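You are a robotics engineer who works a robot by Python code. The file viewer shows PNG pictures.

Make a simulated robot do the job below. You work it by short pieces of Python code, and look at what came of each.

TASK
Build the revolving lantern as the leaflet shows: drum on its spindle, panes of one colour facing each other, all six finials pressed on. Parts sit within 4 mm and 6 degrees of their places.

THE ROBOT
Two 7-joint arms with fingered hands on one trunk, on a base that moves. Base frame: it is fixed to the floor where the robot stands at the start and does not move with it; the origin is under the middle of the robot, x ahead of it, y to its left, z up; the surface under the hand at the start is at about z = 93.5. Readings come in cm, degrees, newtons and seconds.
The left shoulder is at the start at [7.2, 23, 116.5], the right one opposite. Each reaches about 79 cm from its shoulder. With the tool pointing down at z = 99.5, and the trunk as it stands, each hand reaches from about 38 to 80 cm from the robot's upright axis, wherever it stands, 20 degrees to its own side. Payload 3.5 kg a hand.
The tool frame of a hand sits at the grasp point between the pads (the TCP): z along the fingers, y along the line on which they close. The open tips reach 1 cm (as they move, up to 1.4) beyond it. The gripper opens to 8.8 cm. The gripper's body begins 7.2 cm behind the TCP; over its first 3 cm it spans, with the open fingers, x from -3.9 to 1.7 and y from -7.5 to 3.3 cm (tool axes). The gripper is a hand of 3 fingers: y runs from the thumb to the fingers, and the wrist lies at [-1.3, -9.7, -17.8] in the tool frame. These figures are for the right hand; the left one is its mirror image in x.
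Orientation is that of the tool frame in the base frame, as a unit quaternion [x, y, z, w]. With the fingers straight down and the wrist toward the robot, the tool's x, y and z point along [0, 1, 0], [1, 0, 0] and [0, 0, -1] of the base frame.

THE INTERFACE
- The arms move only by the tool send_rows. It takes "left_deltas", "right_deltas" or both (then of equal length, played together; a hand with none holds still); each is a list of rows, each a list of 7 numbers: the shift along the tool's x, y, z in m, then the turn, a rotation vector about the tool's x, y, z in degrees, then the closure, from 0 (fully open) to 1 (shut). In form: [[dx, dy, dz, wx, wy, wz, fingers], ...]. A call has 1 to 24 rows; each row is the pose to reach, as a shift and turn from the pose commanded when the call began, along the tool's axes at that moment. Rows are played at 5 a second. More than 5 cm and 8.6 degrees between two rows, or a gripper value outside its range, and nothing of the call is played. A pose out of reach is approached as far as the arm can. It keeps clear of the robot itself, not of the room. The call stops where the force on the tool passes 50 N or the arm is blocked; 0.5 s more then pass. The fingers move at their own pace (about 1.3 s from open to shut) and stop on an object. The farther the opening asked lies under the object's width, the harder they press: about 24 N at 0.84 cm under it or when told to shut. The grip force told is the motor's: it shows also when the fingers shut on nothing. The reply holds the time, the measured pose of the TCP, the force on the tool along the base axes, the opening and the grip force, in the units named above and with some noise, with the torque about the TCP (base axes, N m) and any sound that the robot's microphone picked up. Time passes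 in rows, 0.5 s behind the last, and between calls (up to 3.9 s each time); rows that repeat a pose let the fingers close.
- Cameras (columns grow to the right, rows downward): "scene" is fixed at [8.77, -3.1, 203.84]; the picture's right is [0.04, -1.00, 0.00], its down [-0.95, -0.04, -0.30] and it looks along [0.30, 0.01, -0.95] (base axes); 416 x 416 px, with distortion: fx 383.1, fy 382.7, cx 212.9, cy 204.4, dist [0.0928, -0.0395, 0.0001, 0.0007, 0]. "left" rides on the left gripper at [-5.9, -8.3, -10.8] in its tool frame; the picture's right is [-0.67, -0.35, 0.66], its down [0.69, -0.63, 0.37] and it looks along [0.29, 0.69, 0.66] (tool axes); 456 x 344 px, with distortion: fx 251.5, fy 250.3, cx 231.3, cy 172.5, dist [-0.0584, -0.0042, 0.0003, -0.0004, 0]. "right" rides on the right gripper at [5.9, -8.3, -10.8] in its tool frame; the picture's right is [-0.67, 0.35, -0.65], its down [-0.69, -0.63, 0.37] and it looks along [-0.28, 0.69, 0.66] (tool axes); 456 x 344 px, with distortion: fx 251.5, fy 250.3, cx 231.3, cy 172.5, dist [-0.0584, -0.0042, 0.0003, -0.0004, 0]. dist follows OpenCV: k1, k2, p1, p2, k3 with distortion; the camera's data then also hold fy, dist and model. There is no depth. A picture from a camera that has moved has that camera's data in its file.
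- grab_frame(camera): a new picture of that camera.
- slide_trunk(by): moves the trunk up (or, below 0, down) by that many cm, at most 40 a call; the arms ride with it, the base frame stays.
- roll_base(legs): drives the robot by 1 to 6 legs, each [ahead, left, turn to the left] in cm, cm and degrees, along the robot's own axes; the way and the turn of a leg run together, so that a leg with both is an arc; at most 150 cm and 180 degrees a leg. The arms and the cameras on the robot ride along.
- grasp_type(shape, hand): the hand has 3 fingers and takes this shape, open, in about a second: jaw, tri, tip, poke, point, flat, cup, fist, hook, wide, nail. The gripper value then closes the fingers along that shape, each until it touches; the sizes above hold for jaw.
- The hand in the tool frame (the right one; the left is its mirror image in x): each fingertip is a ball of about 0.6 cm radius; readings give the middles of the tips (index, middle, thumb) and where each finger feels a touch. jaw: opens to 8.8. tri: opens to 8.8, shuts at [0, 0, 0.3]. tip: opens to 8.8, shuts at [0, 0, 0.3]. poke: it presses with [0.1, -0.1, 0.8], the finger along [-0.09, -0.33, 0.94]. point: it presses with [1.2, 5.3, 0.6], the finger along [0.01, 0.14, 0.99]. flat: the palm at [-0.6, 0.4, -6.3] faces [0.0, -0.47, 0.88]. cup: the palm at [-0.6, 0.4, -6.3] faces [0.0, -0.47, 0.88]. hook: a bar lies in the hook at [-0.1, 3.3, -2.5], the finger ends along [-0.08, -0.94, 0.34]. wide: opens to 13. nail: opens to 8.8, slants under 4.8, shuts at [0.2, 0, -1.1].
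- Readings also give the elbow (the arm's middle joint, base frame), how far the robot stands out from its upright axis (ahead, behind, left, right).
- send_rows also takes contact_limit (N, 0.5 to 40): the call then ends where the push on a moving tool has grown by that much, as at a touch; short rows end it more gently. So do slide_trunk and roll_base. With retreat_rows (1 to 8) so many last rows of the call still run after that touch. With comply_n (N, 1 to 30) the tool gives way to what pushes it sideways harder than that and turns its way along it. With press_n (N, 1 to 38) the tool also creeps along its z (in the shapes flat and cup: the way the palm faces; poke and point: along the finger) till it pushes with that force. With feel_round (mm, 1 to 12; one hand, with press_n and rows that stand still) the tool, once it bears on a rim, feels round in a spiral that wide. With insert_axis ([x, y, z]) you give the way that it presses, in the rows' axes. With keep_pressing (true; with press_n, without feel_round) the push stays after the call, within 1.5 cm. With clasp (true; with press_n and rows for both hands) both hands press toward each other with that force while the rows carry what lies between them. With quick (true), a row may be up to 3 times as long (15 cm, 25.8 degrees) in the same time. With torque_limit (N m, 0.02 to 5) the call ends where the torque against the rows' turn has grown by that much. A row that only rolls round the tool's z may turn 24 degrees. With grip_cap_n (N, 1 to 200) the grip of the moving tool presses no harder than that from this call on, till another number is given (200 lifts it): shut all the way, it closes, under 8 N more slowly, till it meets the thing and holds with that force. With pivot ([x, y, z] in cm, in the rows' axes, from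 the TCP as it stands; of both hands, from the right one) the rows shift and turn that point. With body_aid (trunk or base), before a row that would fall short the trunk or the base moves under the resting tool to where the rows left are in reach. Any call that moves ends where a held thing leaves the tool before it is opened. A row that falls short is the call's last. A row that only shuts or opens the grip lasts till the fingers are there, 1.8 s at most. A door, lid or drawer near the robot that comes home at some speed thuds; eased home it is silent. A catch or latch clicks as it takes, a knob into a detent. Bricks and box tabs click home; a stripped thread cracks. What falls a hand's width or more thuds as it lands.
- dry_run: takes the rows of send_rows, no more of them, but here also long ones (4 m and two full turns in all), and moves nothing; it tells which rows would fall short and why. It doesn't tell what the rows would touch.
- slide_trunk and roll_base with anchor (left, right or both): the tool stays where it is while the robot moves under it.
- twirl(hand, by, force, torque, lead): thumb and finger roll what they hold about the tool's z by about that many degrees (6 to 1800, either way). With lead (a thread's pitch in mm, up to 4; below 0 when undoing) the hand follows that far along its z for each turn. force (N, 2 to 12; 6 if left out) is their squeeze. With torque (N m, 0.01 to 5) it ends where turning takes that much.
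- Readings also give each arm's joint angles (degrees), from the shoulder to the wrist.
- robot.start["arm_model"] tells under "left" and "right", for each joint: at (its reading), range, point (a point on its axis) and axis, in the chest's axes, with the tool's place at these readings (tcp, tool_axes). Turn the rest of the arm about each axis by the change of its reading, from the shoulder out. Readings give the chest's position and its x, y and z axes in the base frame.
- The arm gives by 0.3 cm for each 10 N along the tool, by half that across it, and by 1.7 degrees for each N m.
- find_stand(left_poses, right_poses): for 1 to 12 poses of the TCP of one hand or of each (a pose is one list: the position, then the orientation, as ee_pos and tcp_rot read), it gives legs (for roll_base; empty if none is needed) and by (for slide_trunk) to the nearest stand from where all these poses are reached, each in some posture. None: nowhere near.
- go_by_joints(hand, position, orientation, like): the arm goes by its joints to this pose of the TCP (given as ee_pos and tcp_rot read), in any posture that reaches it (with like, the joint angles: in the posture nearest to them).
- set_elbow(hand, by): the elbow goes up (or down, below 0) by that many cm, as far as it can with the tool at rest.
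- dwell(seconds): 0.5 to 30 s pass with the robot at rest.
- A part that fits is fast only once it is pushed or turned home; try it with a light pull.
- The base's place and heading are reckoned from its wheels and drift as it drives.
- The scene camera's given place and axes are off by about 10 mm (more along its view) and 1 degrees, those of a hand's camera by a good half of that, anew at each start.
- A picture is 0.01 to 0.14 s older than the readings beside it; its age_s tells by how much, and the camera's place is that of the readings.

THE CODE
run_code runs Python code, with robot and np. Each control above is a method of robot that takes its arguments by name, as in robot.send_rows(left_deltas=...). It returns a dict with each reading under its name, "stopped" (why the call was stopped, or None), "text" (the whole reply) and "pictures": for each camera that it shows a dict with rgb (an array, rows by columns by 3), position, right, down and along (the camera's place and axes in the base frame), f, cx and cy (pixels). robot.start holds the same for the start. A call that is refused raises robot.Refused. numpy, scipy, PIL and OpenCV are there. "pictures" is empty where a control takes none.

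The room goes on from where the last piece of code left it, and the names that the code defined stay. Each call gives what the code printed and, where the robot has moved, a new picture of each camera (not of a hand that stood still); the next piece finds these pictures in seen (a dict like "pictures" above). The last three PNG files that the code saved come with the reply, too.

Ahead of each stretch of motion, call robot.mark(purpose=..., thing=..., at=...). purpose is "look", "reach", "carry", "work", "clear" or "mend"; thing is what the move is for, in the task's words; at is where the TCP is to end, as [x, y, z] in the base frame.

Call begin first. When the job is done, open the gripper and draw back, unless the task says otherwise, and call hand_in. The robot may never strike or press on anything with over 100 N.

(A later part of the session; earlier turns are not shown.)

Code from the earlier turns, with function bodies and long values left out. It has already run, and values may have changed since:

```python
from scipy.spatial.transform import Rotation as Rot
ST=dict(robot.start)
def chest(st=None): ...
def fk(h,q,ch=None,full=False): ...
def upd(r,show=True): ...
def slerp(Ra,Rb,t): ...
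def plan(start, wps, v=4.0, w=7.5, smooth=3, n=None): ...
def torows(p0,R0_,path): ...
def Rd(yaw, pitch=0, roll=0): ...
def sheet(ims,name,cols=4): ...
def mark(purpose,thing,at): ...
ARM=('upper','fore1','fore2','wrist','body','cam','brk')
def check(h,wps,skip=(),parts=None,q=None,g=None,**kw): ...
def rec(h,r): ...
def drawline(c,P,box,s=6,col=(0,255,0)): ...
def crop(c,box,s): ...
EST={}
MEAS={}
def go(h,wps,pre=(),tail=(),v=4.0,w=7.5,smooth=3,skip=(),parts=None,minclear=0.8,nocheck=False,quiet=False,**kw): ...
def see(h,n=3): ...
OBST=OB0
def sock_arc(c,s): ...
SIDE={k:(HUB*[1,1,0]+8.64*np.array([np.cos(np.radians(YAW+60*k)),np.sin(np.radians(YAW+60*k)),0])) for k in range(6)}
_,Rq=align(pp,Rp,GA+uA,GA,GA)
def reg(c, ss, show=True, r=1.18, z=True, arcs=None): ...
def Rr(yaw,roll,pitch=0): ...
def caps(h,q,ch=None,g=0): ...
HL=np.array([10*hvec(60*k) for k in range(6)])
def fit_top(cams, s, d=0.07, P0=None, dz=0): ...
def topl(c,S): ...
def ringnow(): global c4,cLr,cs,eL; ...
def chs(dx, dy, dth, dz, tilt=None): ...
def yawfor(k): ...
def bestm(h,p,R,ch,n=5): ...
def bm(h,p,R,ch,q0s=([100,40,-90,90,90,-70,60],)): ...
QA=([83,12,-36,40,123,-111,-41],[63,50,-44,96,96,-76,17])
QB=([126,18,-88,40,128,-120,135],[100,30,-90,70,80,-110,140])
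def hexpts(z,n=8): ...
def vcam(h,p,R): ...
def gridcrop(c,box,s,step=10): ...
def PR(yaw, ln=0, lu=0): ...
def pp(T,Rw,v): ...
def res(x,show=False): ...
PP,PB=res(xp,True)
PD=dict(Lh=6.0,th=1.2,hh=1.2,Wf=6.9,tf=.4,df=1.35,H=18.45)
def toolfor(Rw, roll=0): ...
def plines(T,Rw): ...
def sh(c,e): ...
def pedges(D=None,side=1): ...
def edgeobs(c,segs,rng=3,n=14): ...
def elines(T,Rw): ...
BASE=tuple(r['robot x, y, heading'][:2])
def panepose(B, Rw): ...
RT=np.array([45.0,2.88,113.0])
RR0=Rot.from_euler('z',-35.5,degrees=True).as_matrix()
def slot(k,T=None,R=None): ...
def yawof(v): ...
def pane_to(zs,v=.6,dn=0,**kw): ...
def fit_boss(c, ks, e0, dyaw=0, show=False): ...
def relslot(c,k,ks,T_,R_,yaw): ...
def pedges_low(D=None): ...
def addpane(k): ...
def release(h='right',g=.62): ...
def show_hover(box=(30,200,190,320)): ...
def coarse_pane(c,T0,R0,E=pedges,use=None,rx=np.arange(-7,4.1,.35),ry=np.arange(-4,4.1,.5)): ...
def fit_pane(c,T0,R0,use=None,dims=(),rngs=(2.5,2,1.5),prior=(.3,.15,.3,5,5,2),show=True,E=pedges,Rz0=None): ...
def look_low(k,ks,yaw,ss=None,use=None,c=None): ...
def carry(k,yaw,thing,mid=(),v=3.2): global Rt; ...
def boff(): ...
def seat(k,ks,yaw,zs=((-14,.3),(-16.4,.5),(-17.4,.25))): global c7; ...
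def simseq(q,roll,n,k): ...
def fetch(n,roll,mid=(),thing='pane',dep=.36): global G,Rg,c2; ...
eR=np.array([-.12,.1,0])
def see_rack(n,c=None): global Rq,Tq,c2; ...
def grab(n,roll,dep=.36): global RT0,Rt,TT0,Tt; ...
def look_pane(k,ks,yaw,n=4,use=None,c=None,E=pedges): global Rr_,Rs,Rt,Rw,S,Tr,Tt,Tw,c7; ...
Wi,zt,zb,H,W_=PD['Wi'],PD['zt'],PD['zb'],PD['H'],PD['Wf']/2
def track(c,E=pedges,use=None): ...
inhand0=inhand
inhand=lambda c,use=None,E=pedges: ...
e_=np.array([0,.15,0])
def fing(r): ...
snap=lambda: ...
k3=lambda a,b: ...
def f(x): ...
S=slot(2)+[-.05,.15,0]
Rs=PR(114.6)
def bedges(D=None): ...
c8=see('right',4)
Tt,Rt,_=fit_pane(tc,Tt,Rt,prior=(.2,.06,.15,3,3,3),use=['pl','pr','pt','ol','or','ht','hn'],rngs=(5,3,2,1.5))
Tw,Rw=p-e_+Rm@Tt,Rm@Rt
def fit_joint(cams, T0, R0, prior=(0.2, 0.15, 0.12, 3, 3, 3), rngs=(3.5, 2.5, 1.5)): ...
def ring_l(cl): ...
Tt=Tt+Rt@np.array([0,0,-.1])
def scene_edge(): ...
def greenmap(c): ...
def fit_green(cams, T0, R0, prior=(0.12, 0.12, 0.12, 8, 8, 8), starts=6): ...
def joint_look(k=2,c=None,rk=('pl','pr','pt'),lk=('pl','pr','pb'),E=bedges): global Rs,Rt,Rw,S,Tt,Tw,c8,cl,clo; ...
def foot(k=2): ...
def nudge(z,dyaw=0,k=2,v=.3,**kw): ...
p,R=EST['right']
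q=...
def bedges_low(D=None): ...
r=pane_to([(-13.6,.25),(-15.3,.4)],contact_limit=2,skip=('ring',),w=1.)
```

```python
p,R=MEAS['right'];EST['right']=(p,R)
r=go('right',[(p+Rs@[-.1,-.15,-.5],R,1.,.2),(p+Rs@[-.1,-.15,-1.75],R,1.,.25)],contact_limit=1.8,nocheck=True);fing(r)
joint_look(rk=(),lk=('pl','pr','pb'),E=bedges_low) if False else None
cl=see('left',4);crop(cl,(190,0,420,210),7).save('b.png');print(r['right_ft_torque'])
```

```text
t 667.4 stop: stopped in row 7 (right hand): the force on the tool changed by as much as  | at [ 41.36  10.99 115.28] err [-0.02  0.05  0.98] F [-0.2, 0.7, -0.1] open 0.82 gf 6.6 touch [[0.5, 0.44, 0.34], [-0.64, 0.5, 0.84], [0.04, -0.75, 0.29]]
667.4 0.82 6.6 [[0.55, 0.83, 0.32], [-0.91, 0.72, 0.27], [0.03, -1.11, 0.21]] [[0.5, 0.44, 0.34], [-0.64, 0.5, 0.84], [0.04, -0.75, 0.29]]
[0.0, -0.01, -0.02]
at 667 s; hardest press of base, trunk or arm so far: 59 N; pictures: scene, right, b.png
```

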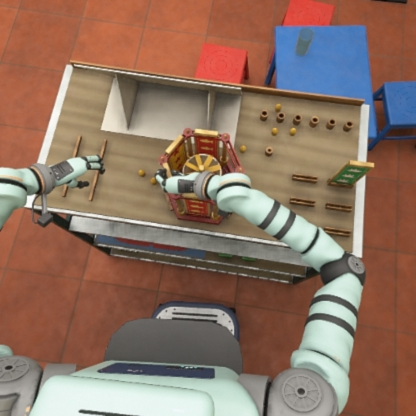

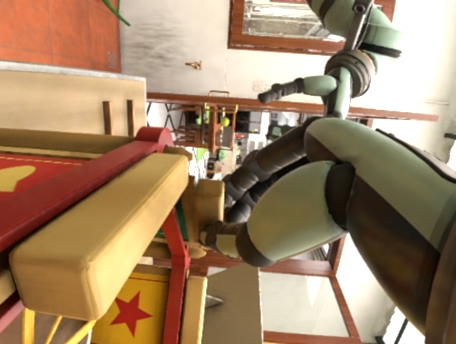

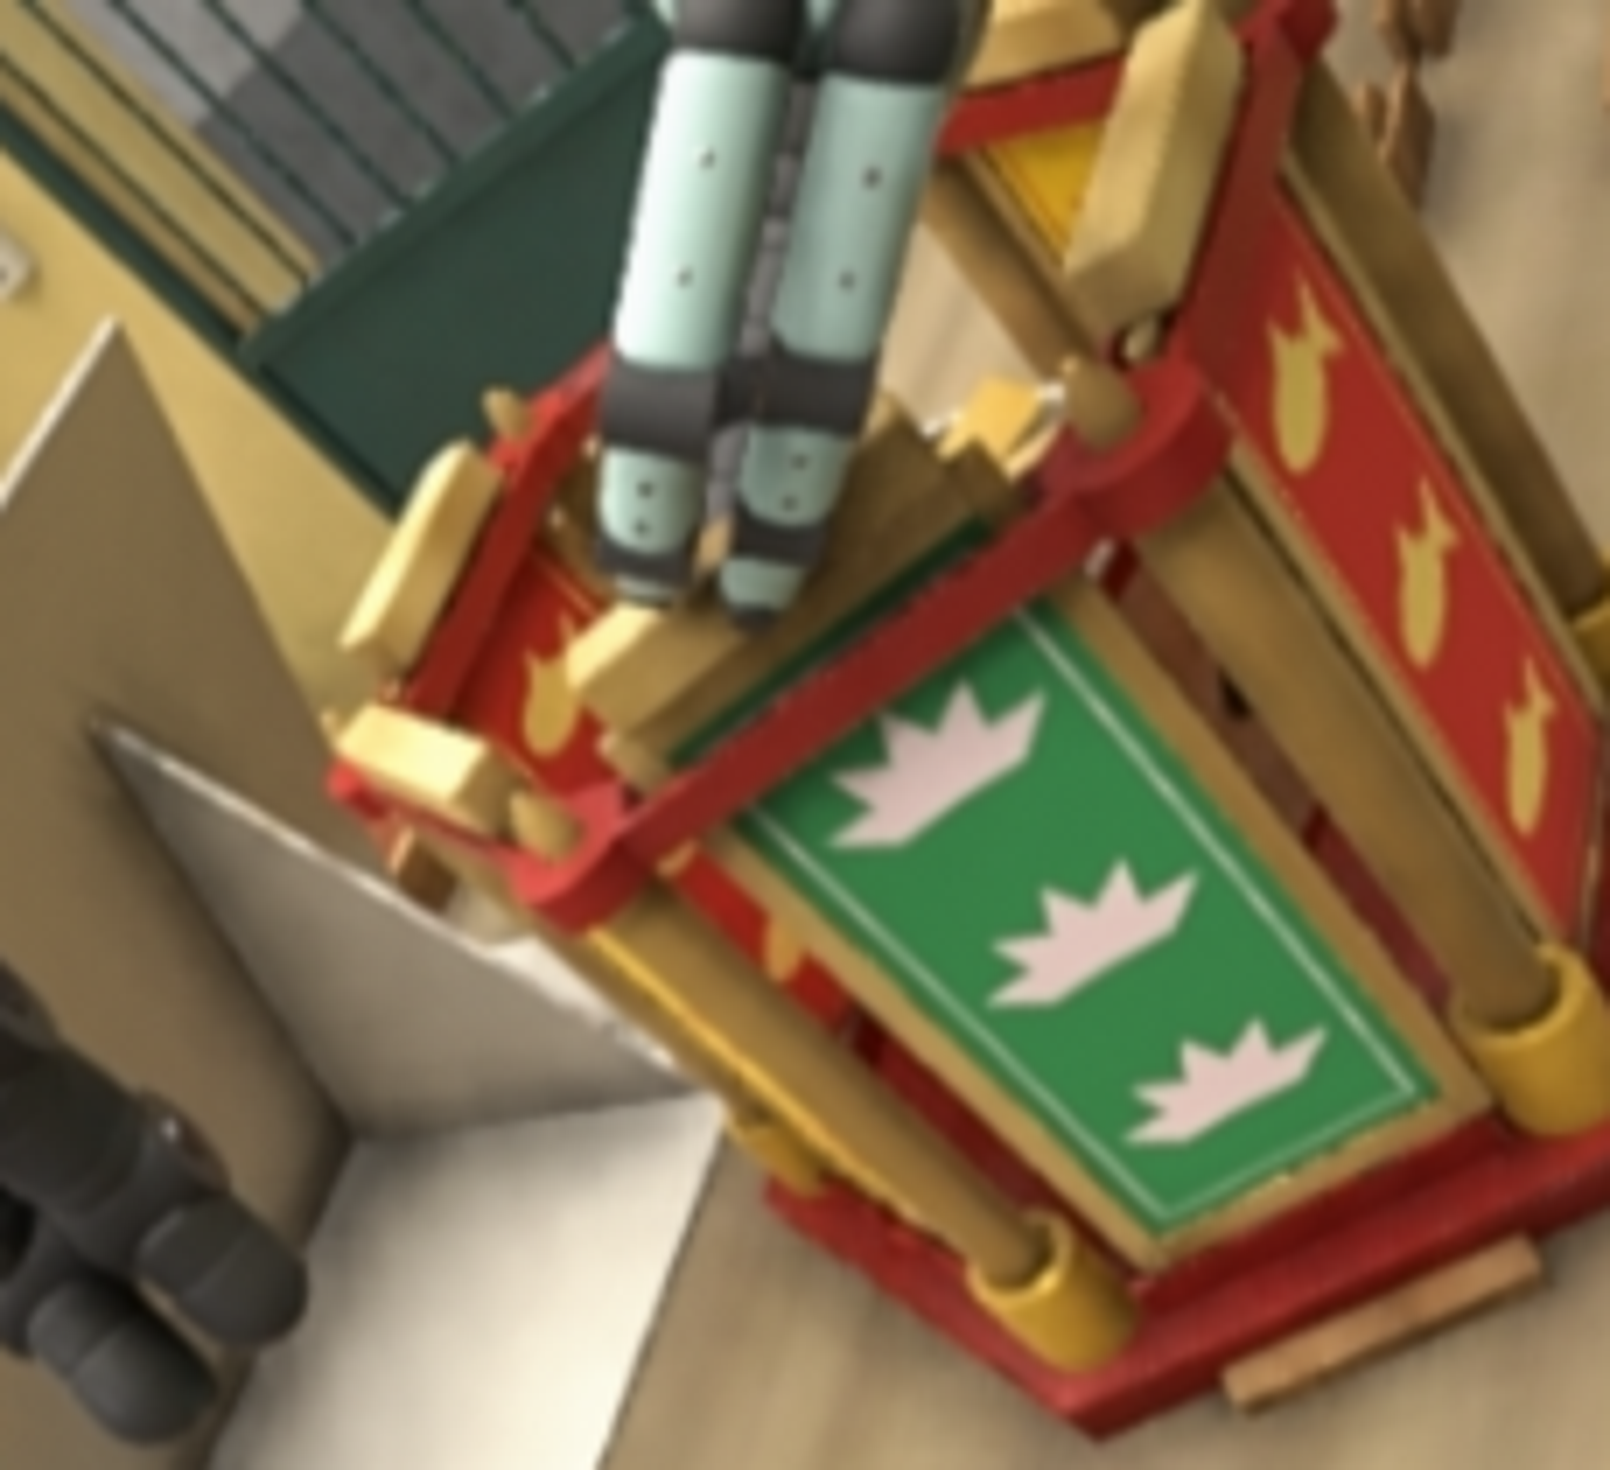

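```python
clo,el=reg(cl,[2,3],arcs=[sock_arc(cl,j) for j in(2,3)]);p,Rm=MEAS['right']
Tw,Rw=fit_green([(clo,bedges_low,('pl','pr','pb'),1)],p-e_+Rm@Tt,Rm@Rt,prior=(.1,.1,.05,3,3,3))
print('top',(Rs.T@(Tw-slot(2))).round(2),'corners',[(Rs.T@(pp(Tw,Rw,(u,0,-H))-SIDE[2]-[0,0,96])).round(2) for u in(3.45,-3.45)])
rails=[np.linspace(SIDE[2]+Rs@[-3.6,n,96+z],SIDE[2]+Rs@[3.6,n,96+z],8) for n,z in((.45,.85),(.72,.85),(.72,0))]
sheet([crop(cl,(335,135,415,195),12),drawline(clo,rails+plines(Tw,Rw)[6:10],(335,135,415,195),12)],'a.png',2)
```

```text
reg [-0.21  0.3   0.17] 23.0
  green [-0.02  0.    0.   -0.2  -0.36 -0.84] 2.26
top [-0.13  0.15  2.29] corners [array([ 3.64, -0.04,  0.89]), array([-3.25,  0.07,  0.8 ])]
at 667 s; hardest press of base, trunk or arm so far: 59 N; pictures: a.png
```

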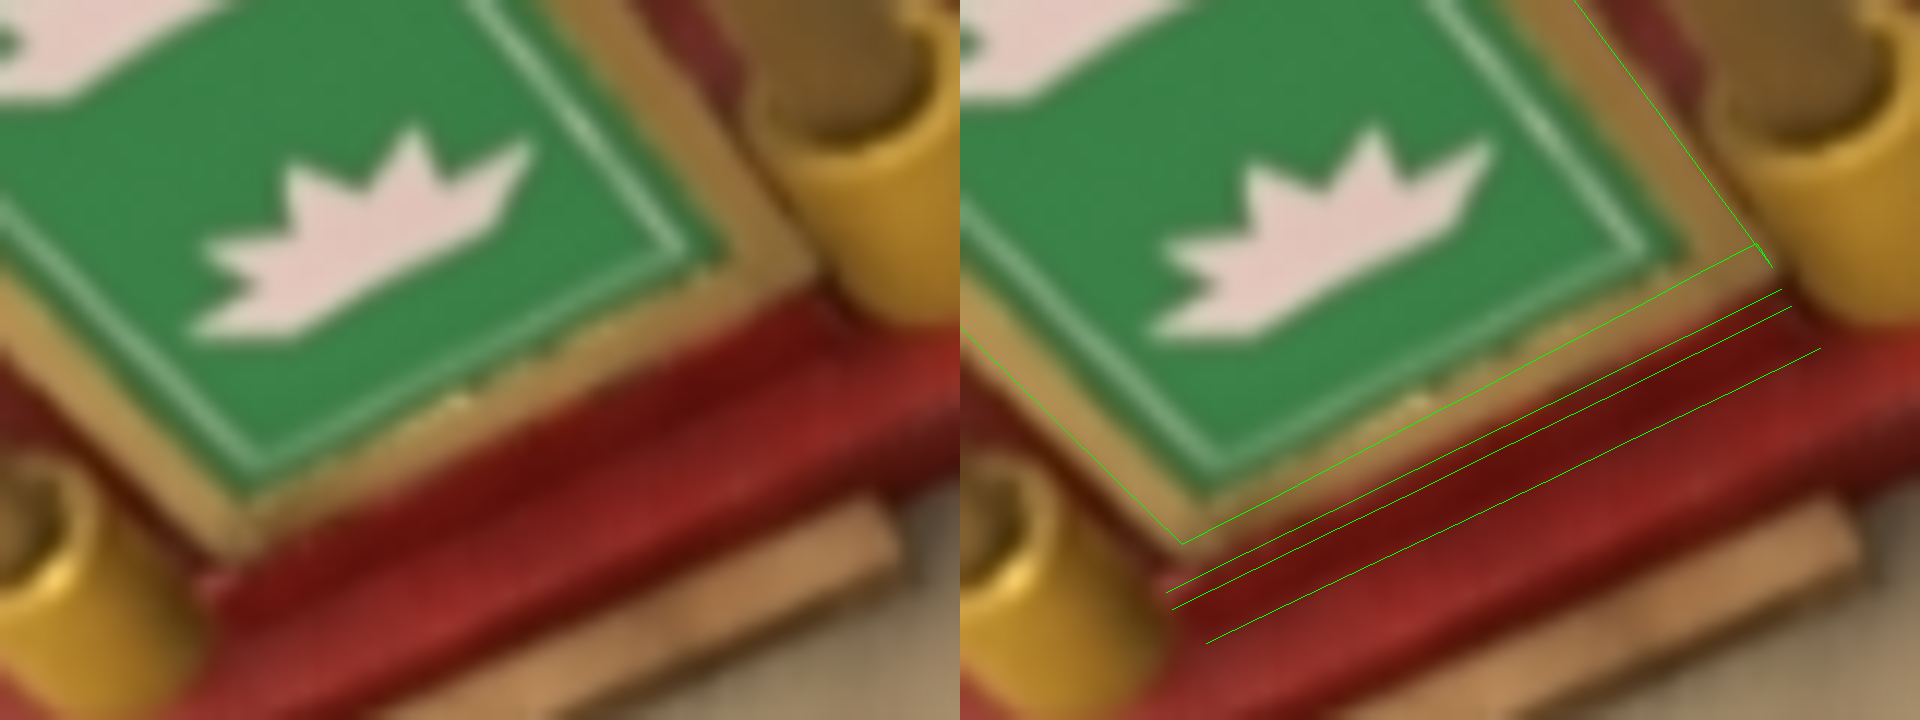

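```python
p,R=MEAS['right'];EST['right']=(p,R)
r=go('right',[(p+Rs@[-.1,-.05,-1.05],R,1.,.2)],contact_limit=2.5,nocheck=True);fing(r)
cl=see('left',4);crop(cl,(190,0,420,210),7).save('b.png');print(r['right_ft_torque'])
```

```text
t 669.6 stop: stopped in row 8 (right hand): the force on the tool changed by as much as  | at [ 41.37  10.88 114.38] err [-0.1  -0.1   0.15] F [-0.8, 1.0, 0.8] open 0.82 gf 7.5 touch [[0.51, 0.39, 0.34], [-0.65, 0.69, 0.88], [0.2, -0.78, 0.3]]
669.6 0.82 7.5 [[0.55, 0.83, 0.32], [-0.9, 0.93, 0.3], [0.03, -1.11, 0.21]] [[0.51, 0.39, 0.34], [-0.65, 0.69, 0.88], [0.2, -0.78, 0.3]]
[0.02, 0.0, -0.02]
at 670 s; hardest press of base, trunk or arm so far: 59 N; pictures: scene, right, b.png
```

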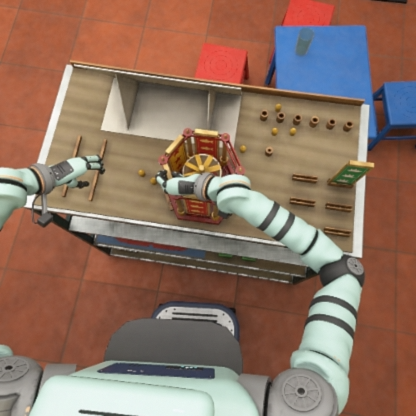

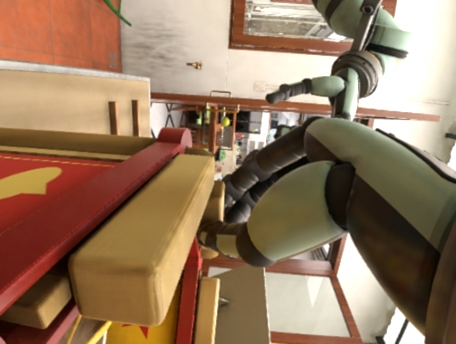

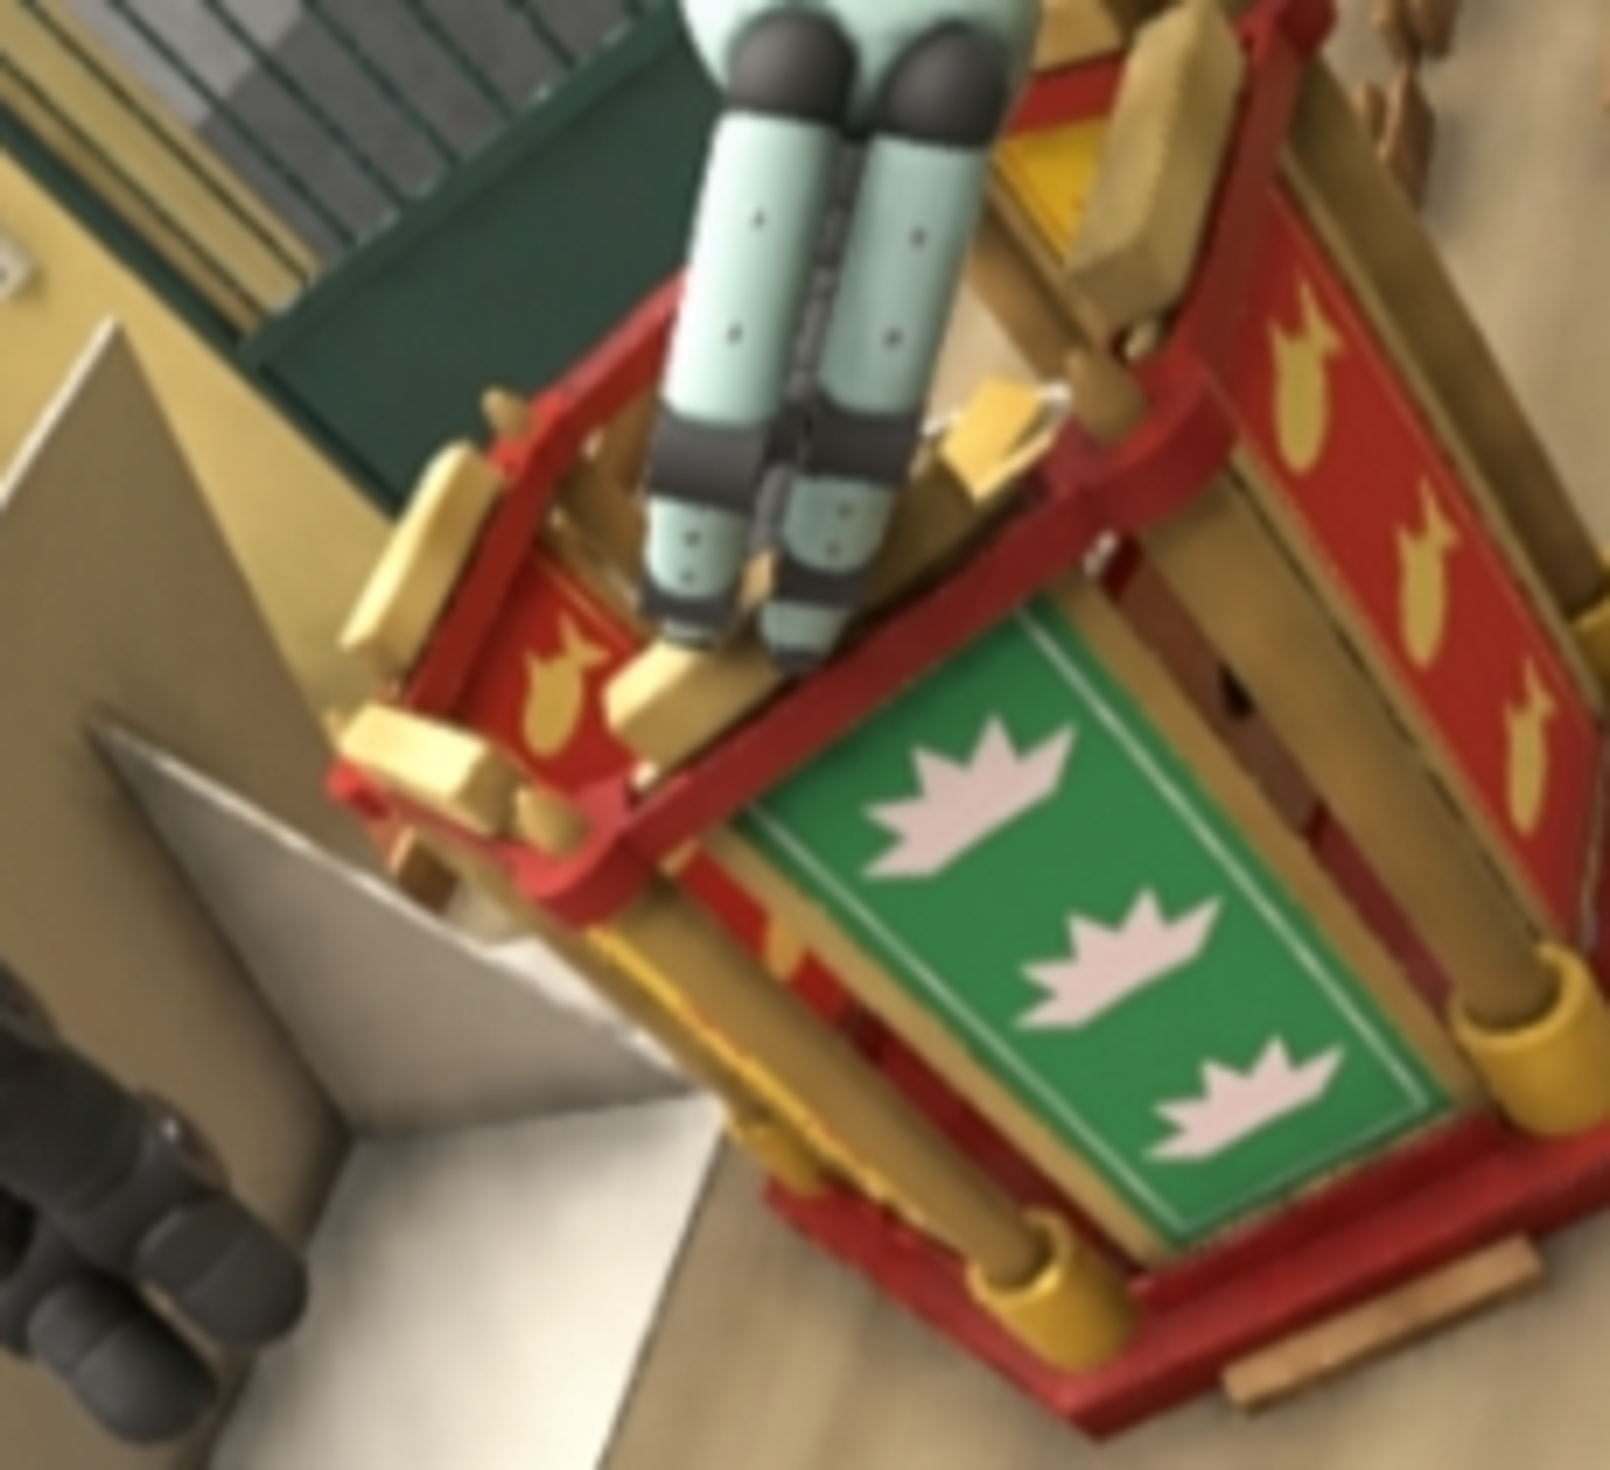

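```python
def simseq(q,roll,n,k,yaw,pitch=0):
    T,Rw_=PP[n];Rg=toolfor(Rw_,roll);G=T-.3*Rw_[:,2];p,R=fk('right',q)
    q1,_,_=check('right',[(p+[0,0,4],R,.62),(G+[0,0,4.2],Rg,.62),(G,Rg,.62)],q=q,skip=(n,'ring','p4','p3','q4','p2','p5'),g=.62)
    Re=toolfor(PR(yaw,-2),roll);pe=SIDE[k]+[0,0,133]
    q2,_,_=check('right',[(np.r_[G[:2],132],Rg,1),(np.r_[.12*G[:2]+.88*pe[:2],135],Re,1),(pe,Re,1)],q=q1,skip=(n,),g=1)
    q3,_,_=check('right',[(pe-[0,0,19],Re,1)],q=q2,skip=('ring',n),g=1)
    d=robot.dry_run(right_deltas=torows(*MEAS['right'],[(p+[0,0,4],R,1),(G+[0,0,4.2],Rg,1),(G,Rg,1),(np.r_[G[:2],132],Rg,1),(np.r_[.12*G[:2]+.88*pe[:2],135],Re,1),(pe,Re,1),(pe-[0,0,19],Re,1)]));print(d['text'].split('\n')[0][:400])
q=np.array(ST['right_joint angles'])
for roll,yaw in((0,-65.55),(-7,-65.55),(0,114.45),(-7,114.45)):
    print(roll,yaw);simseq(q,roll,'G2',5,yaw)
print([bm('right',SIDE[5]+[0,0,z],Rr(-65.55,0,2),chest(),QB) for z in(114,133)],[bm('right',SIDE[5]+[0,0,z],Rr(114.45,0,2),chest(),QA) for z in(114,133)])
```

```text
0 -65.55
check right rows 20 ikerr 0.02 margin 30 dq 9 clear (np.float64(2.6), 'thumb2', 'q5') q [ 36.  65. -24.  83.  76. -72.  43.] elbow [  9. -42. 126.]
check right rows 16 ikerr 0.02 margin 4 dq 17 clear (np.float64(17.3), 'fing2', 'stand') q [ 106.   28.  -78.   58.  130. -148.  168.] elbow [ 24. -17. 146.]
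check right rows 7 ikerr 0.02 margin 2 dq 6 clear (np.float64(3.5), 'fing2', 'q5') q [  85.   24.  -77.   65.  104. -132.  168.] elbow [ 25. -18. 134.]
every row is in reach
-7 -65.55
check right rows 20 ikerr 0.02 margin 29 dq 10 clear (np.float64(2.7), 'thumb2', 'q5') q [ 37.  62. -24.  86.  69. -78.  46.] elbow [  9. -41. 125.]
check right rows 16 ikerr 0.02 margin 9 dq 17 clear (np.float64(17.3), 'fing2', 'stand') q [ 107.   22.  -80.   46.  135. -154.  163.] elbow [ 24. -14. 146.]
check right rows 7 ikerr 0.02 margin 6 dq 6 clear (np.float64(3.5), 'fing2', 'q5') q [  86.   19.  -77.   54.  108. -136.  162.] elbow [ 25. -16. 134.]
every row is in reach
0 114.45
check right rows 20 ikerr 0.02 margin 30 dq 9 clear (np.float64(2.6), 'thumb2', 'q5') q [ 36.  65. -24.  83.  76. -72.  43.] elbow [  9. -42. 126.]
check right rows 24 ikerr 1.40 margin 2 dq 33 clear (np.float64(17.7), 'fing2', 'q5') q [ 100.   15.   44.   11.   85. -160.  -27.] elbow [ 24. -15. 144.]
check right rows 7 ikerr 0.31 margin 2 dq 30 clear (np.float64(3.7), 'fing2', 'q0') q [  82.   12.   10.   11.   90. -130.  -59.] elbow [ 25. -15. 134.]
right hand would fall short: row 5, 6, 7 (row 5: the arm is stretched; short by 2.4 cm and 10.0 degrees; the last pose is in reach with the trunk moved by -5.0 cm; with body_aid the robot looks for a place from which the rows are in reach)
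-7 114.45
check right rows 20 ikerr 0.02 margin 29 dq 10 clear (np.float64(2.7), 'thumb2', 'q5') q [ 37.  62. -24.  86.  69. -78.  46.] elbow [  9. -41. 125.]
check right rows 24 ikerr 0.02 margin 14 dq 10 clear (np.float64(17.5), 'fing2', 'stand') q [  96.   23.  -26.   18.  143. -142.  -38.] elbow [ 25. -17. 142.]
check right rows 7 ikerr 0.02 margin 21 dq 7 clear (np.float64(3.5), 'fing2', 'q0') q [  70.   21.  -25.   37.  124. -121.  -53.] elbow [ 24. -20. 129.]
every row is in reach
[(18, array([ 108.,   20., -120.,   64.,  124.,  -95.,  154.])), (23, array([ 121.,   27., -110.,   58.,  139., -118.,  149.]))] [(-1, None), (-1, None)]
at 670 s; hardest press of base, trunk or arm so far: 59 N; pictures: scene
```

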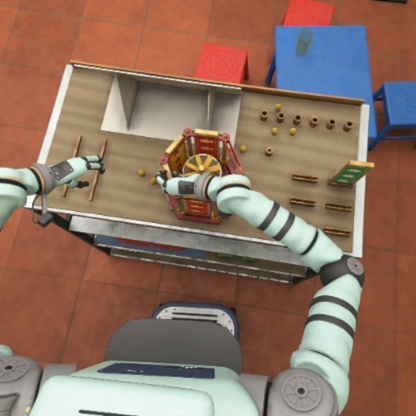

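```python
FIN={0:np.array([58.1,-8.4,94.45]),1:np.array([64.54,-18.0,94.45]),2:np.array([64.72,-23.6,94.45]),3:np.array([72.86,-18.94,94.45]),4:np.array([46.31,17.94,94.45]),5:np.array([48.65,21.73,94.45])}
def chlow(bx,by,dz=0): return np.array([bx+2.0,by,113.8+dz]),Rot.from_euler('y',8.6,degrees=True).as_matrix()
def chhi(bx,by): cp,cR=chest();return cp+[bx-BASE[0],by-BASE[1],0],cR
print(BASE)
Q1=([70,50,-60,70,80,-70,60],)
for bx,by in((-4,3),(-2,1),(0,0),(-2,4),(0,4)):
    a=[bm('right',SIDE[5]+[0,0,z],Rr(114.45,ro,2),chhi(bx,by),QA)[0] for ro in(0,-5) for z in(114,133)]
    b=[bm('right',FIN[i]+[0,0,1.2],Rr(10,0,0),chlow(bx,by),Q1)[0] for i in range(4)]
    c_=[bm('right',RT+RR0@HL[k]+[0,0,1],Rr(10,0,0),chlow(bx,by),Q1)[0] for k in range(6)]
    d=[bm('left',FIN[i]+[0,0,1.2],Rd(-20),chlow(bx,by),Q1)[0] for i in(4,5)]+[bm('left',RT+RR0@HL[k]+[0,0,1],Rd(-20),chlow(bx,by),Q1)[0] for k in(1,2,3)]
    print((bx,by),'pane',a,'fin',b,'pins',c_,'left',d)
```

```text
(-8.23, 6.68)
(-4, 3) pane [33, 11, 36, 16] fin [55, 68, 66, -1] pins [53, 54, 50, 34, 18, 29] left [24, 29, 59, 34, 18]
(-2, 1) pane [33, 11, 36, 16] fin [50, 67, 68, 34] pins [50, 52, 48, 34, 17, 26] left [19, 25, 51, 28, 13]
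(0, 0) pane [33, 11, 36, 16] fin [45, 60, 61, 48] pins [46, 52, 47, 33, 16, 23] left [15, 20, 45, 24, 10]
(-2, 4) pane [31, 7, 34, 13] fin [48, 67, 69, 33] pins [47, 57, 51, 29, 14, 24] left [20, 24, 54, 30, 16]
(0, 4) pane [29, 6, 33, 11] fin [43, 60, 63, 47] pins [42, 57, 49, 26, 11, 20] left [15, 20, 49, 26, 13]
at 670 s; hardest press of base, trunk or arm so far: 59 N; pictures: none, as the robot has not moved
```

```python
mark('clear','green pane',EST['right'][0]+[0,0,5]);release();addpane(2)
p,R=EST['right']
r=go('right',[(p+[0,0,3.],R,.62,1.2),(p+[0,-1,6],slerp(R,Rr(90,-20),.5),.62)],skip=('ring','q4','p3','p2','q3','p4'))
mark('reach','green pane',PP['G2'][0])
r=upd(robot.roll_base(legs=[[5.2,-4.7,0]]));print(r['stopped'],r['robot x, y, heading'],r['right_ee_pos'],r['left_ee_pos']);BASE=tuple(r['robot x, y, heading'][:2])
for h in('left','right'): EST[h]=MEAS[h]=rec(h,r)
ROLL=-5;n='G2';T,Rw_=PP[n];Rg=toolfor(Rw_,ROLL);G=T-.38*Rw_[:,2]+.08*Rw_[:,1]
r=go('right',[(G+eR+4.4*Rw_[:,2],Rg,.62),(G+eR+1.8*Rw_[:,2],Rg,.62,1.5),(G+eR,Rg,.62,.8)],v=3.6,skip=(n,));print(r['right_joint angles'])
see_rack(n)
```

```text
t 671.4 stop: - | at [ 41.4   10.9  114.42] err [ 0.03  0.02 -0.02] F [-0.3, -0.3, -0.9] open 3.25 gf 0.1 touch None
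plan 7 rows, clear (np.float64(4.1), 'fing2', 'q2') margin 43 dq 10
 t 673.2 stop: - | at [ 41.58   9.97 120.49] err [0.2  0.08 0.06] F [-0.1, -0.6, -0.1] open 3.27 gf 0.1 touch None
None [-2.79, 1.7, -0.3] [47.13, 4.49, 120.3] [43.88, 22.62, 119.13]
plan 20 rows, clear (np.float64(4.7), 'thumb2', 'q5') margin 25 dq 9
 t 679.2 stop: - | at [ 46.91 -37.13 112.8 ] err [-0.69  0.2   0.3 ] F [0.6, 1.0, 0.3] open 3.27 gf 0.1 touch None
[38.5, 77.9, -40.0, 107.3, 70.5, -73.1, 68.1]
  fit [-0.01 -0.03  0.01 -0.33 -0.13  0.81] {'pl': (14, -0.1), 'pr': (13, 0.1), 'pt': (14, 0.0), 'ol': (14, 0.7), 'or': (11, -0.6), 'ht': (14, -0.2), 'he': (14, 0.3), 'hn': (14, 0.0)}
  e [-0.21 -0.11 -0.01] TCP in pane [ 0.34 -0.54 -0.04] rot [-0.3 -0.1  0.8]
at 679 s; hardest press of base, trunk or arm so far: 59 N; pictures: scene, right, left, a.png
```

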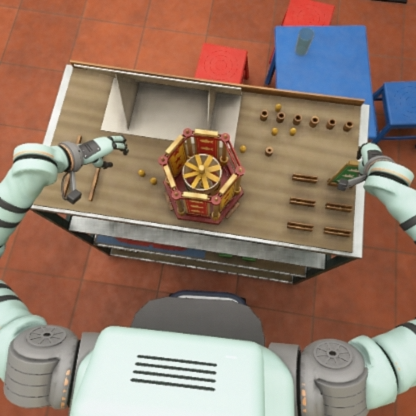

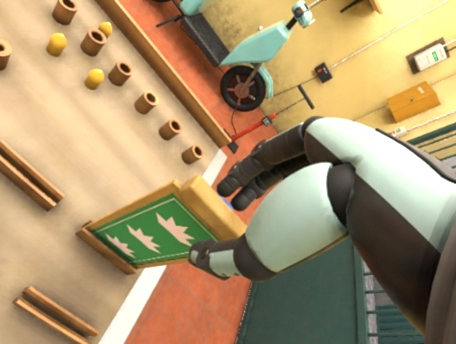

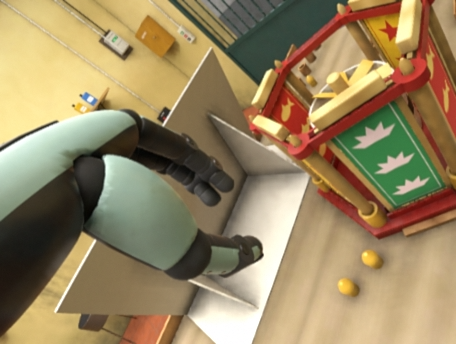

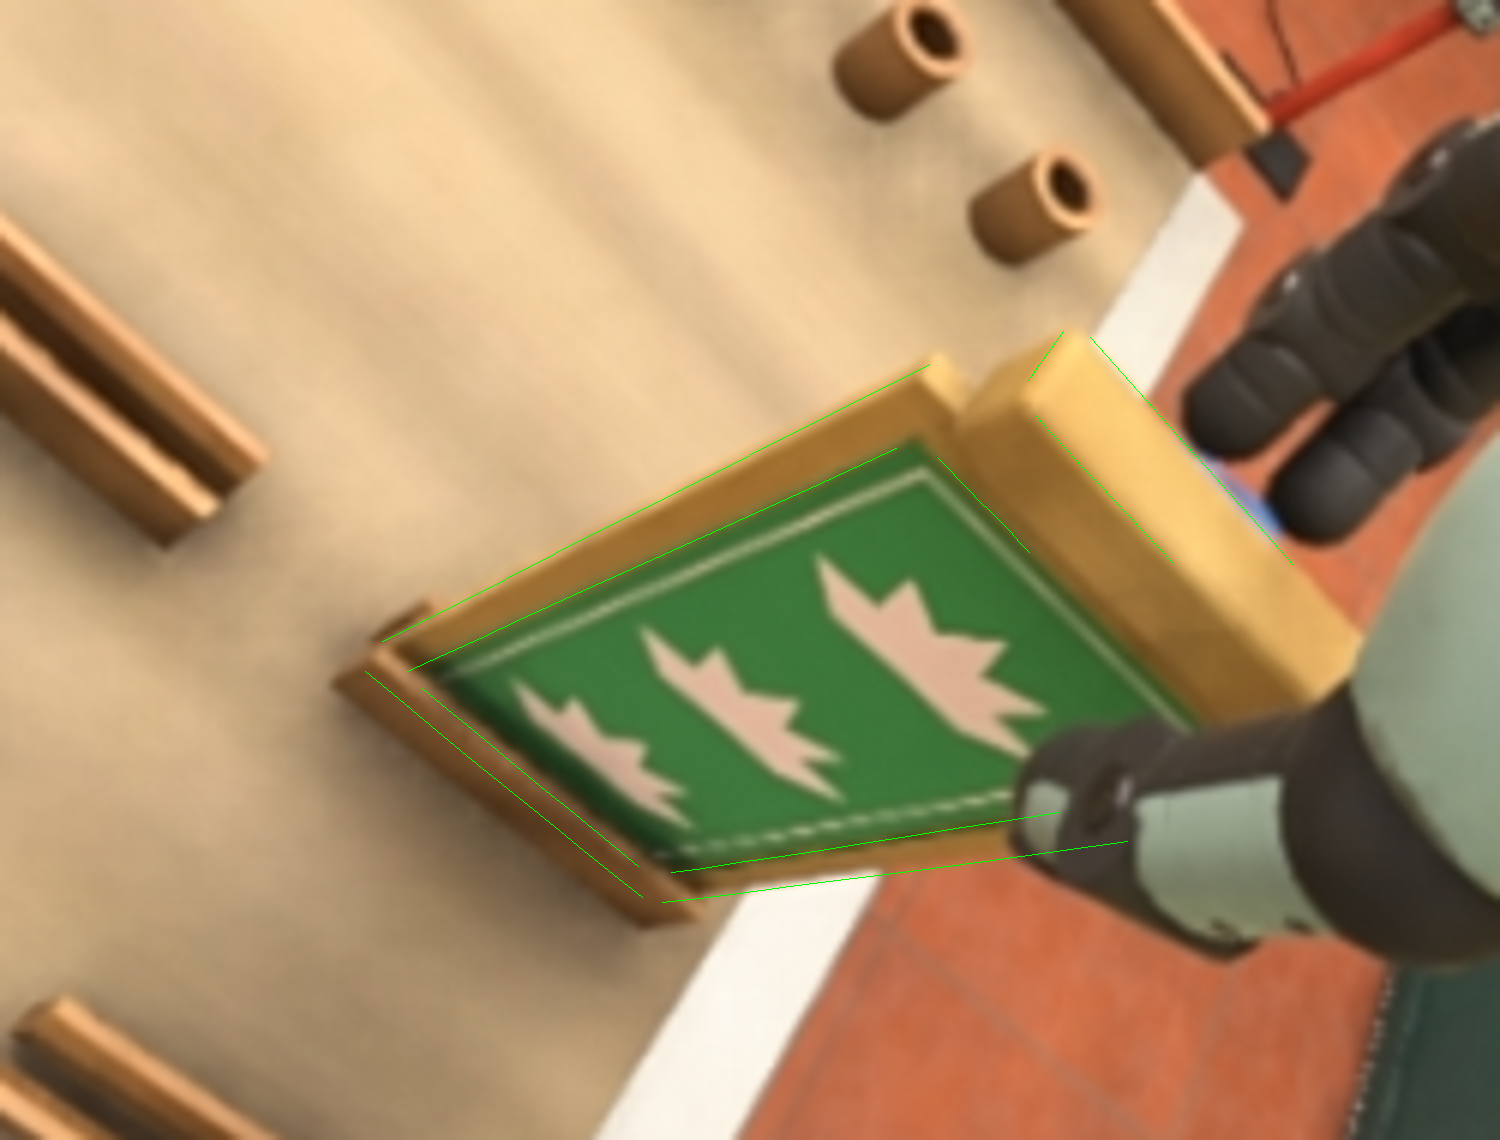

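```python
p,Rm=MEAS['right'];EST['right']=(p,Rm);Gc=Tq-.4*Rq[:,2]+.08*Rq[:,1]+.05*Rq[:,0]
r=go('right',[(Gc,Rm,.66)],v=.4,nocheck=True)
see_rack('G2');d=Rq.T@(MEAS['right'][0]-Tq)
if abs(d[0])<.35 and abs(d[1]-.05)<.25 and -.52<d[2]<-.3:
    p,R=EST['right'];r=go('right',[(p,R,.75)],tail=(.86,1.,1.,1.,1.),smooth=1,nocheck=True,grip_cap_n=12);fing(r)
    c3=see('right',4);crop(c3,(130,150,270,280),8).save('b.png')
```

```text
t 680.5 stop: - | at [ 47.57 -37.48 112.41] err [ 0.05  0.   -0.06] F [-0.1, 0.6, -0.1] open 3.07 gf 0.0 touch None
  fit [ 0.   -0.03  0.   -0.34 -0.05  0.89] {'pl': (14, -0.1), 'pr': (14, 0.4), 'pt': (14, 0.1), 'ol': (14, 0.5), 'or': (13, -0.7), 'ht': (14, -0.1), 'he': (14, 0.5), 'hn': (14, -0.1)}
  e [-0.21 -0.03 -0.03] TCP in pane [-0.01  0.13 -0.44] rot [-0.3 -0.1  0.9]
 t 683.0 stop: - | at [ 47.57 -37.48 112.42] err [ 0.03  0.   -0.04] F [0.3, 0.4, 0.4] open 1.32 gf 11.8 touch [[0.48, 0.66, 0.28], [-0.85, 0.71, 0.24], [-0.02, -0.53, 0.15]]
683.0 1.32 11.8 [[0.62, 1.05, 0.18], [-0.92, 1.05, 0.16], [0.03, -0.86, 0.09]] [[0.48, 0.66, 0.28], [-0.85, 0.71, 0.24], [-0.02, -0.53, 0.15]]
at 683 s; hardest press of base, trunk or arm so far: 59 N; pictures: scene, right, a.png, b.png
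```

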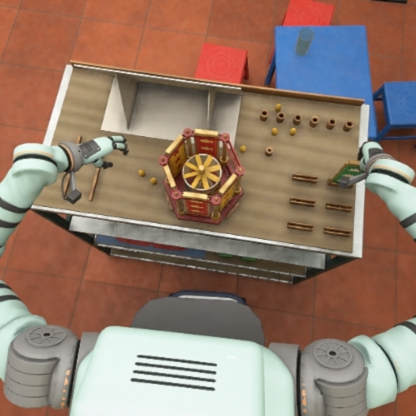

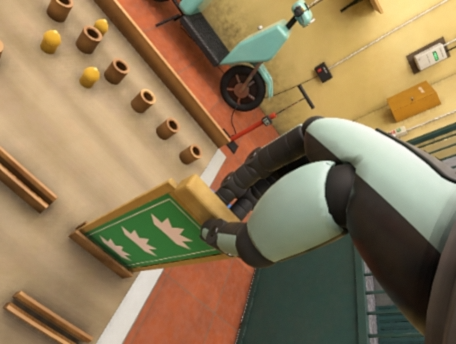

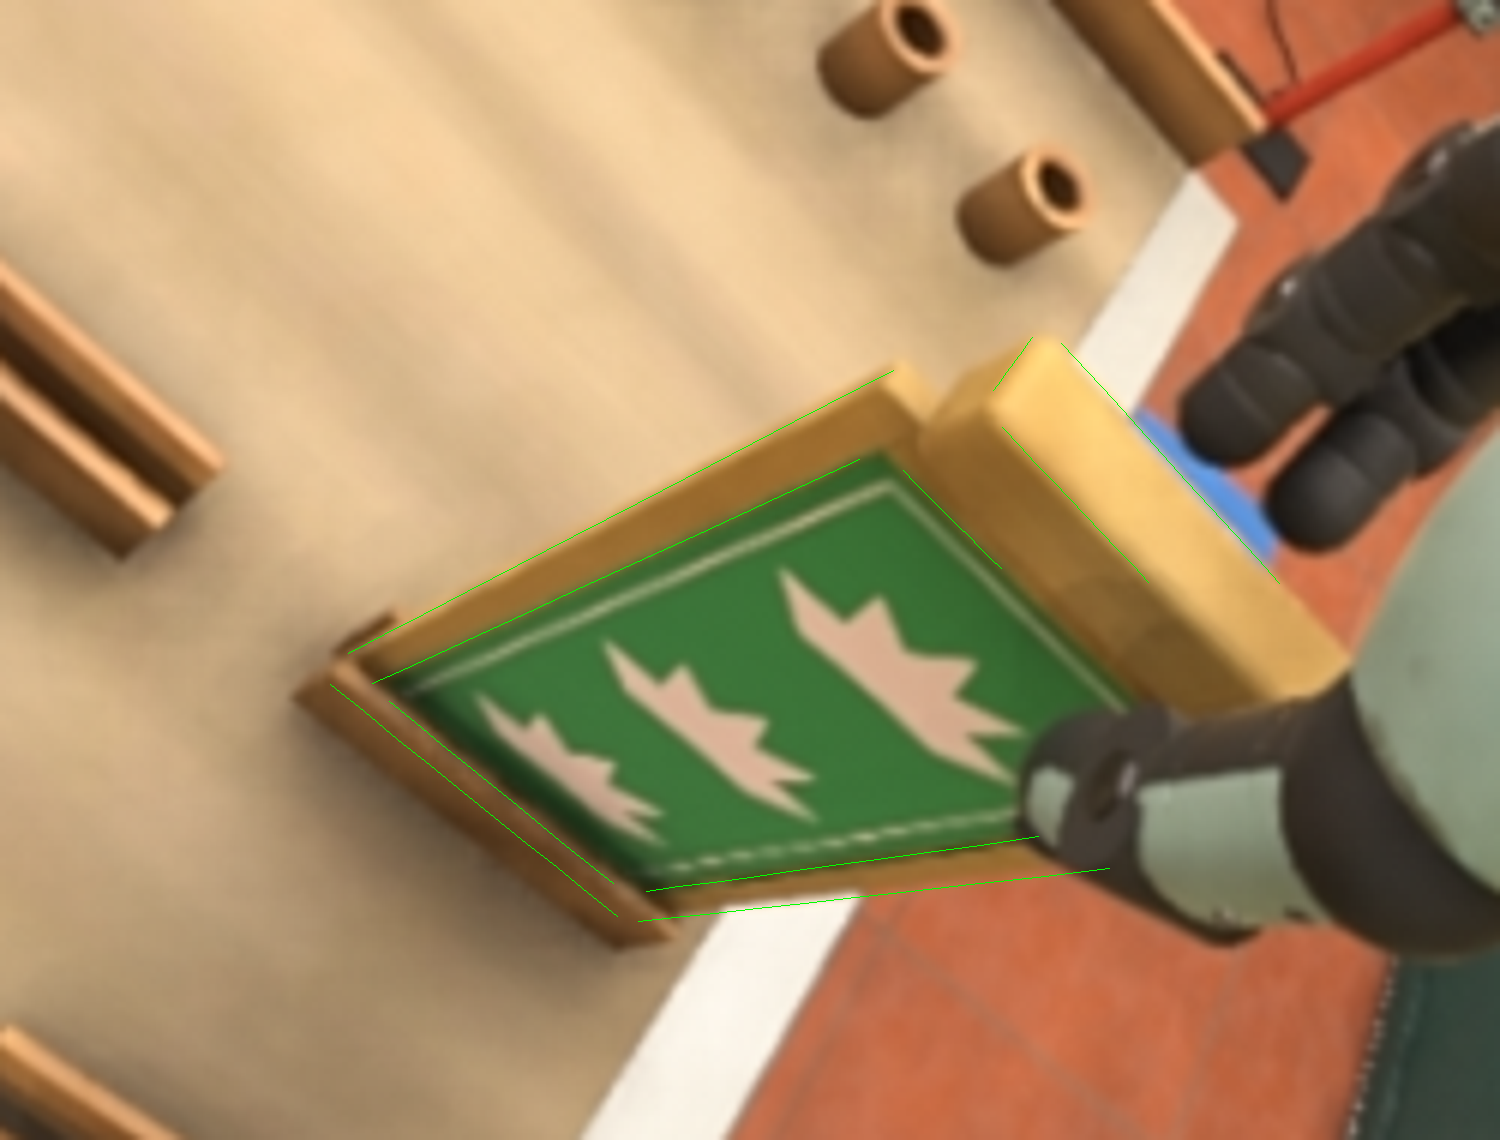

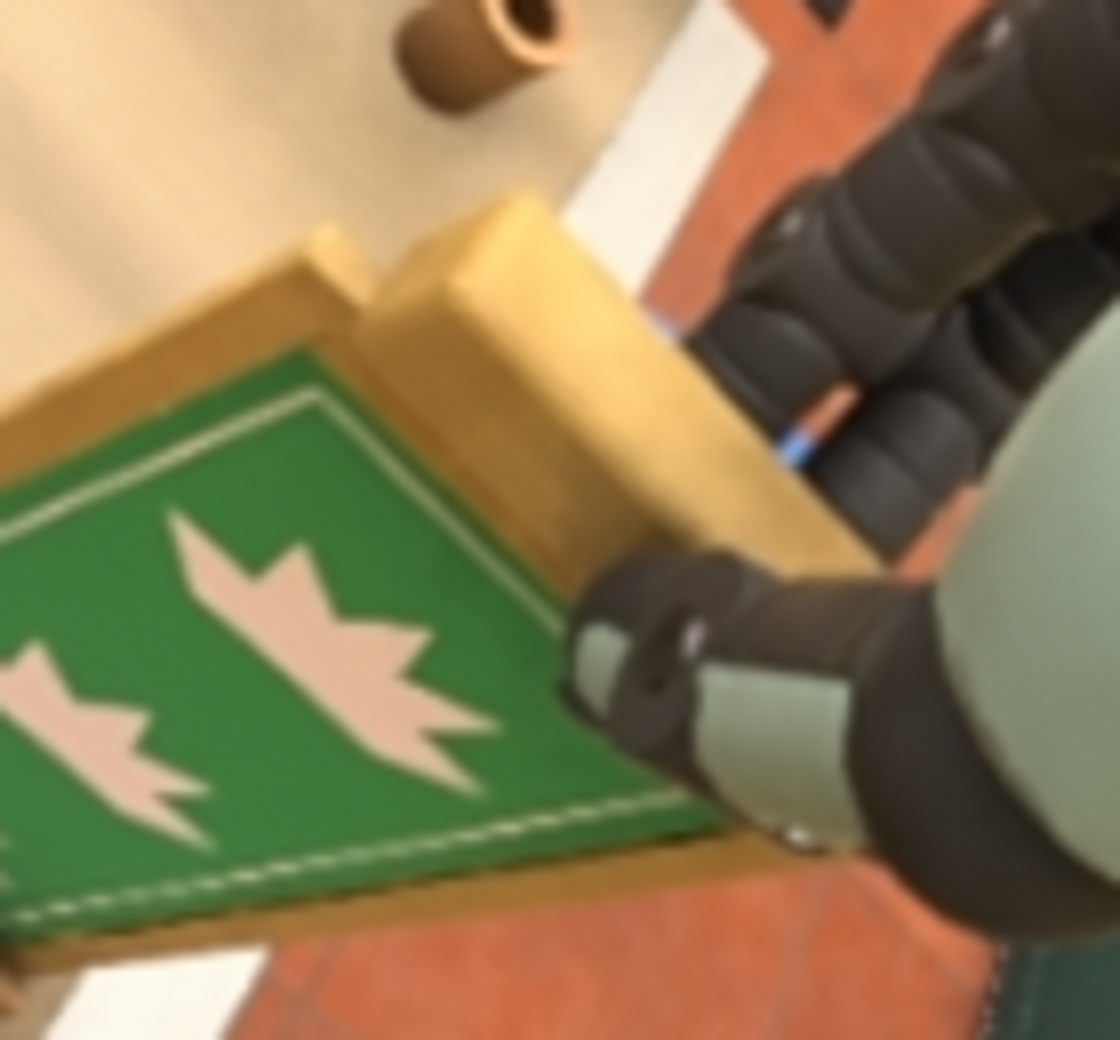

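```python
RT0=toolfor(np.eye(3),ROLL).T;Rt=RT0@Rot.from_euler('x',-1.5,degrees=True).as_matrix();TT0=RT0@np.array([0,.05,.42]);Tt=TT0.copy();OBST.pop('G2',None)
eS=np.array([0,.1,0]);p,R=EST['right'];mark('carry','green pane',SIDE[5]+[0,0,114.1]);Rv=toolfor(PR(-5.55,-2.),ROLL)
pe,Re=panepose(SIDE[5]+[0,0,115.0],PR(114.45));pe+=eS;p1=p+3*PR(-5.55,-2.5)[:,2]
W=[(p1,R,1.,.9),(np.r_[.9*p1[:2]+.1*pe[:2],122],slerp(Rv,Re,.1),1.,3.),(np.r_[.4*p1[:2]+.6*pe[:2],134],slerp(Rv,Re,.65),1.),(np.r_[.08*p1[:2]+.92*pe[:2],134],Re,1.),(pe,Re,1.,1.2)]
q1,_,_=check('right',W,v=3.2,w=5);check('right',[(pe-[0,0,19],Re,1)],q=q1,skip=('ring',))
print(robot.dry_run(right_deltas=torows(p,R,[w_[:3] for w_ in W]+[(pe-[0,0,19],Re,1)]))['text'].split('\n')[0])
O=np.concatenate([OBST[k] for k in('ring','p4','p0','q5','q0')]);dm=99
for a,b,g in plan((p,R,1),W,3.2,5)[:-4]:
    X=[pp(a+b@Tt,b@Rt,(u,0,-z)) for u in(-3.45,0,3.45) for z in(18.45,16,13)];dm=min(dm,np.min(np.linalg.norm(O[:,None]-np.array(X),axis=2)))
print('pane clearance',dm)
```

```text
check right rows 32 ikerr 0.01 margin 9 dq 6 clear (np.float64(17.5), 'fing2', 'stand') q [  88.   32.  -41.   53.  153. -126.  -25.] elbow [ 30. -27. 139.]
check right rows 7 ikerr 0.02 margin 12 dq 5 clear (np.float64(3.5), 'fing2', 'q0') q [  66.   27.  -39.   61.  130. -110.  -41.] elbow [ 28. -28. 126.]
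every row is in reach
pane clearance 3.186829885952886
at 683 s; hardest press of base, trunk or arm so far: 59 N; pictures: scene
```

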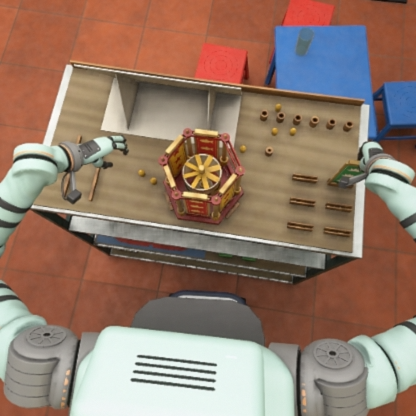

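```python
r=go('right',W,v=3.2,w=5);fing(r);print(r['right_joint angles'])
inhand=inhand0;BOX=(10,130,250,320)
look_pane(5,[4,5],114.45)
```

```text
plan 32 rows, clear (np.float64(17.5), 'fing2', 'stand') margin 9 dq 6
 t 690.8 stop: - | at [ 48.91  -4.71 133.05] err [0.27 0.18 0.02] F [-0.3, -0.6, -0.8] open 1.06 gf 11.9 touch [[0.47, 0.48, 0.31], [-0.83, 0.58, 0.25], [-0.02, -0.66, 0.21]]
690.8 1.06 11.9 [[0.58, 0.96, 0.32], [-0.92, 1.07, 0.18], [0.04, -1.0, 0.18]] [[0.47, 0.48, 0.31], [-0.83, 0.58, 0.25], [-0.02, -0.66, 0.21]]
[87.9, 32.0, -41.0, 54.6, 152.6, -124.7, -24.4]
  fit [-0.   -0.02 -0.   -0.46 -0.13 -1.07] {'pl': (14, -0.1), 'pr': (14, 0.4), 'pb': (4, 0.9), 'pt': (14, -0.7), 'ol': (10, -0.9), 'or': (10, -0.6), 'ob': (13, 0.0), 'ht': (14, 0.3), 'he': (14, 0.2), 'hn': (14, 0.5)}
  in hand [-0.09 -0.06 -0.29] [ 0.57  1.38 -1.07]
  e [0.1  0.17 0.26] dyaw 0.64 score 132.7 | bottom (u,n,z) [-0.86  0.52  1.66] top [-0.32 -0.04 20.09] yaw err 0.34
at 691 s; hardest press of base, trunk or arm so far: 59 N; pictures: scene, right, a.png
```

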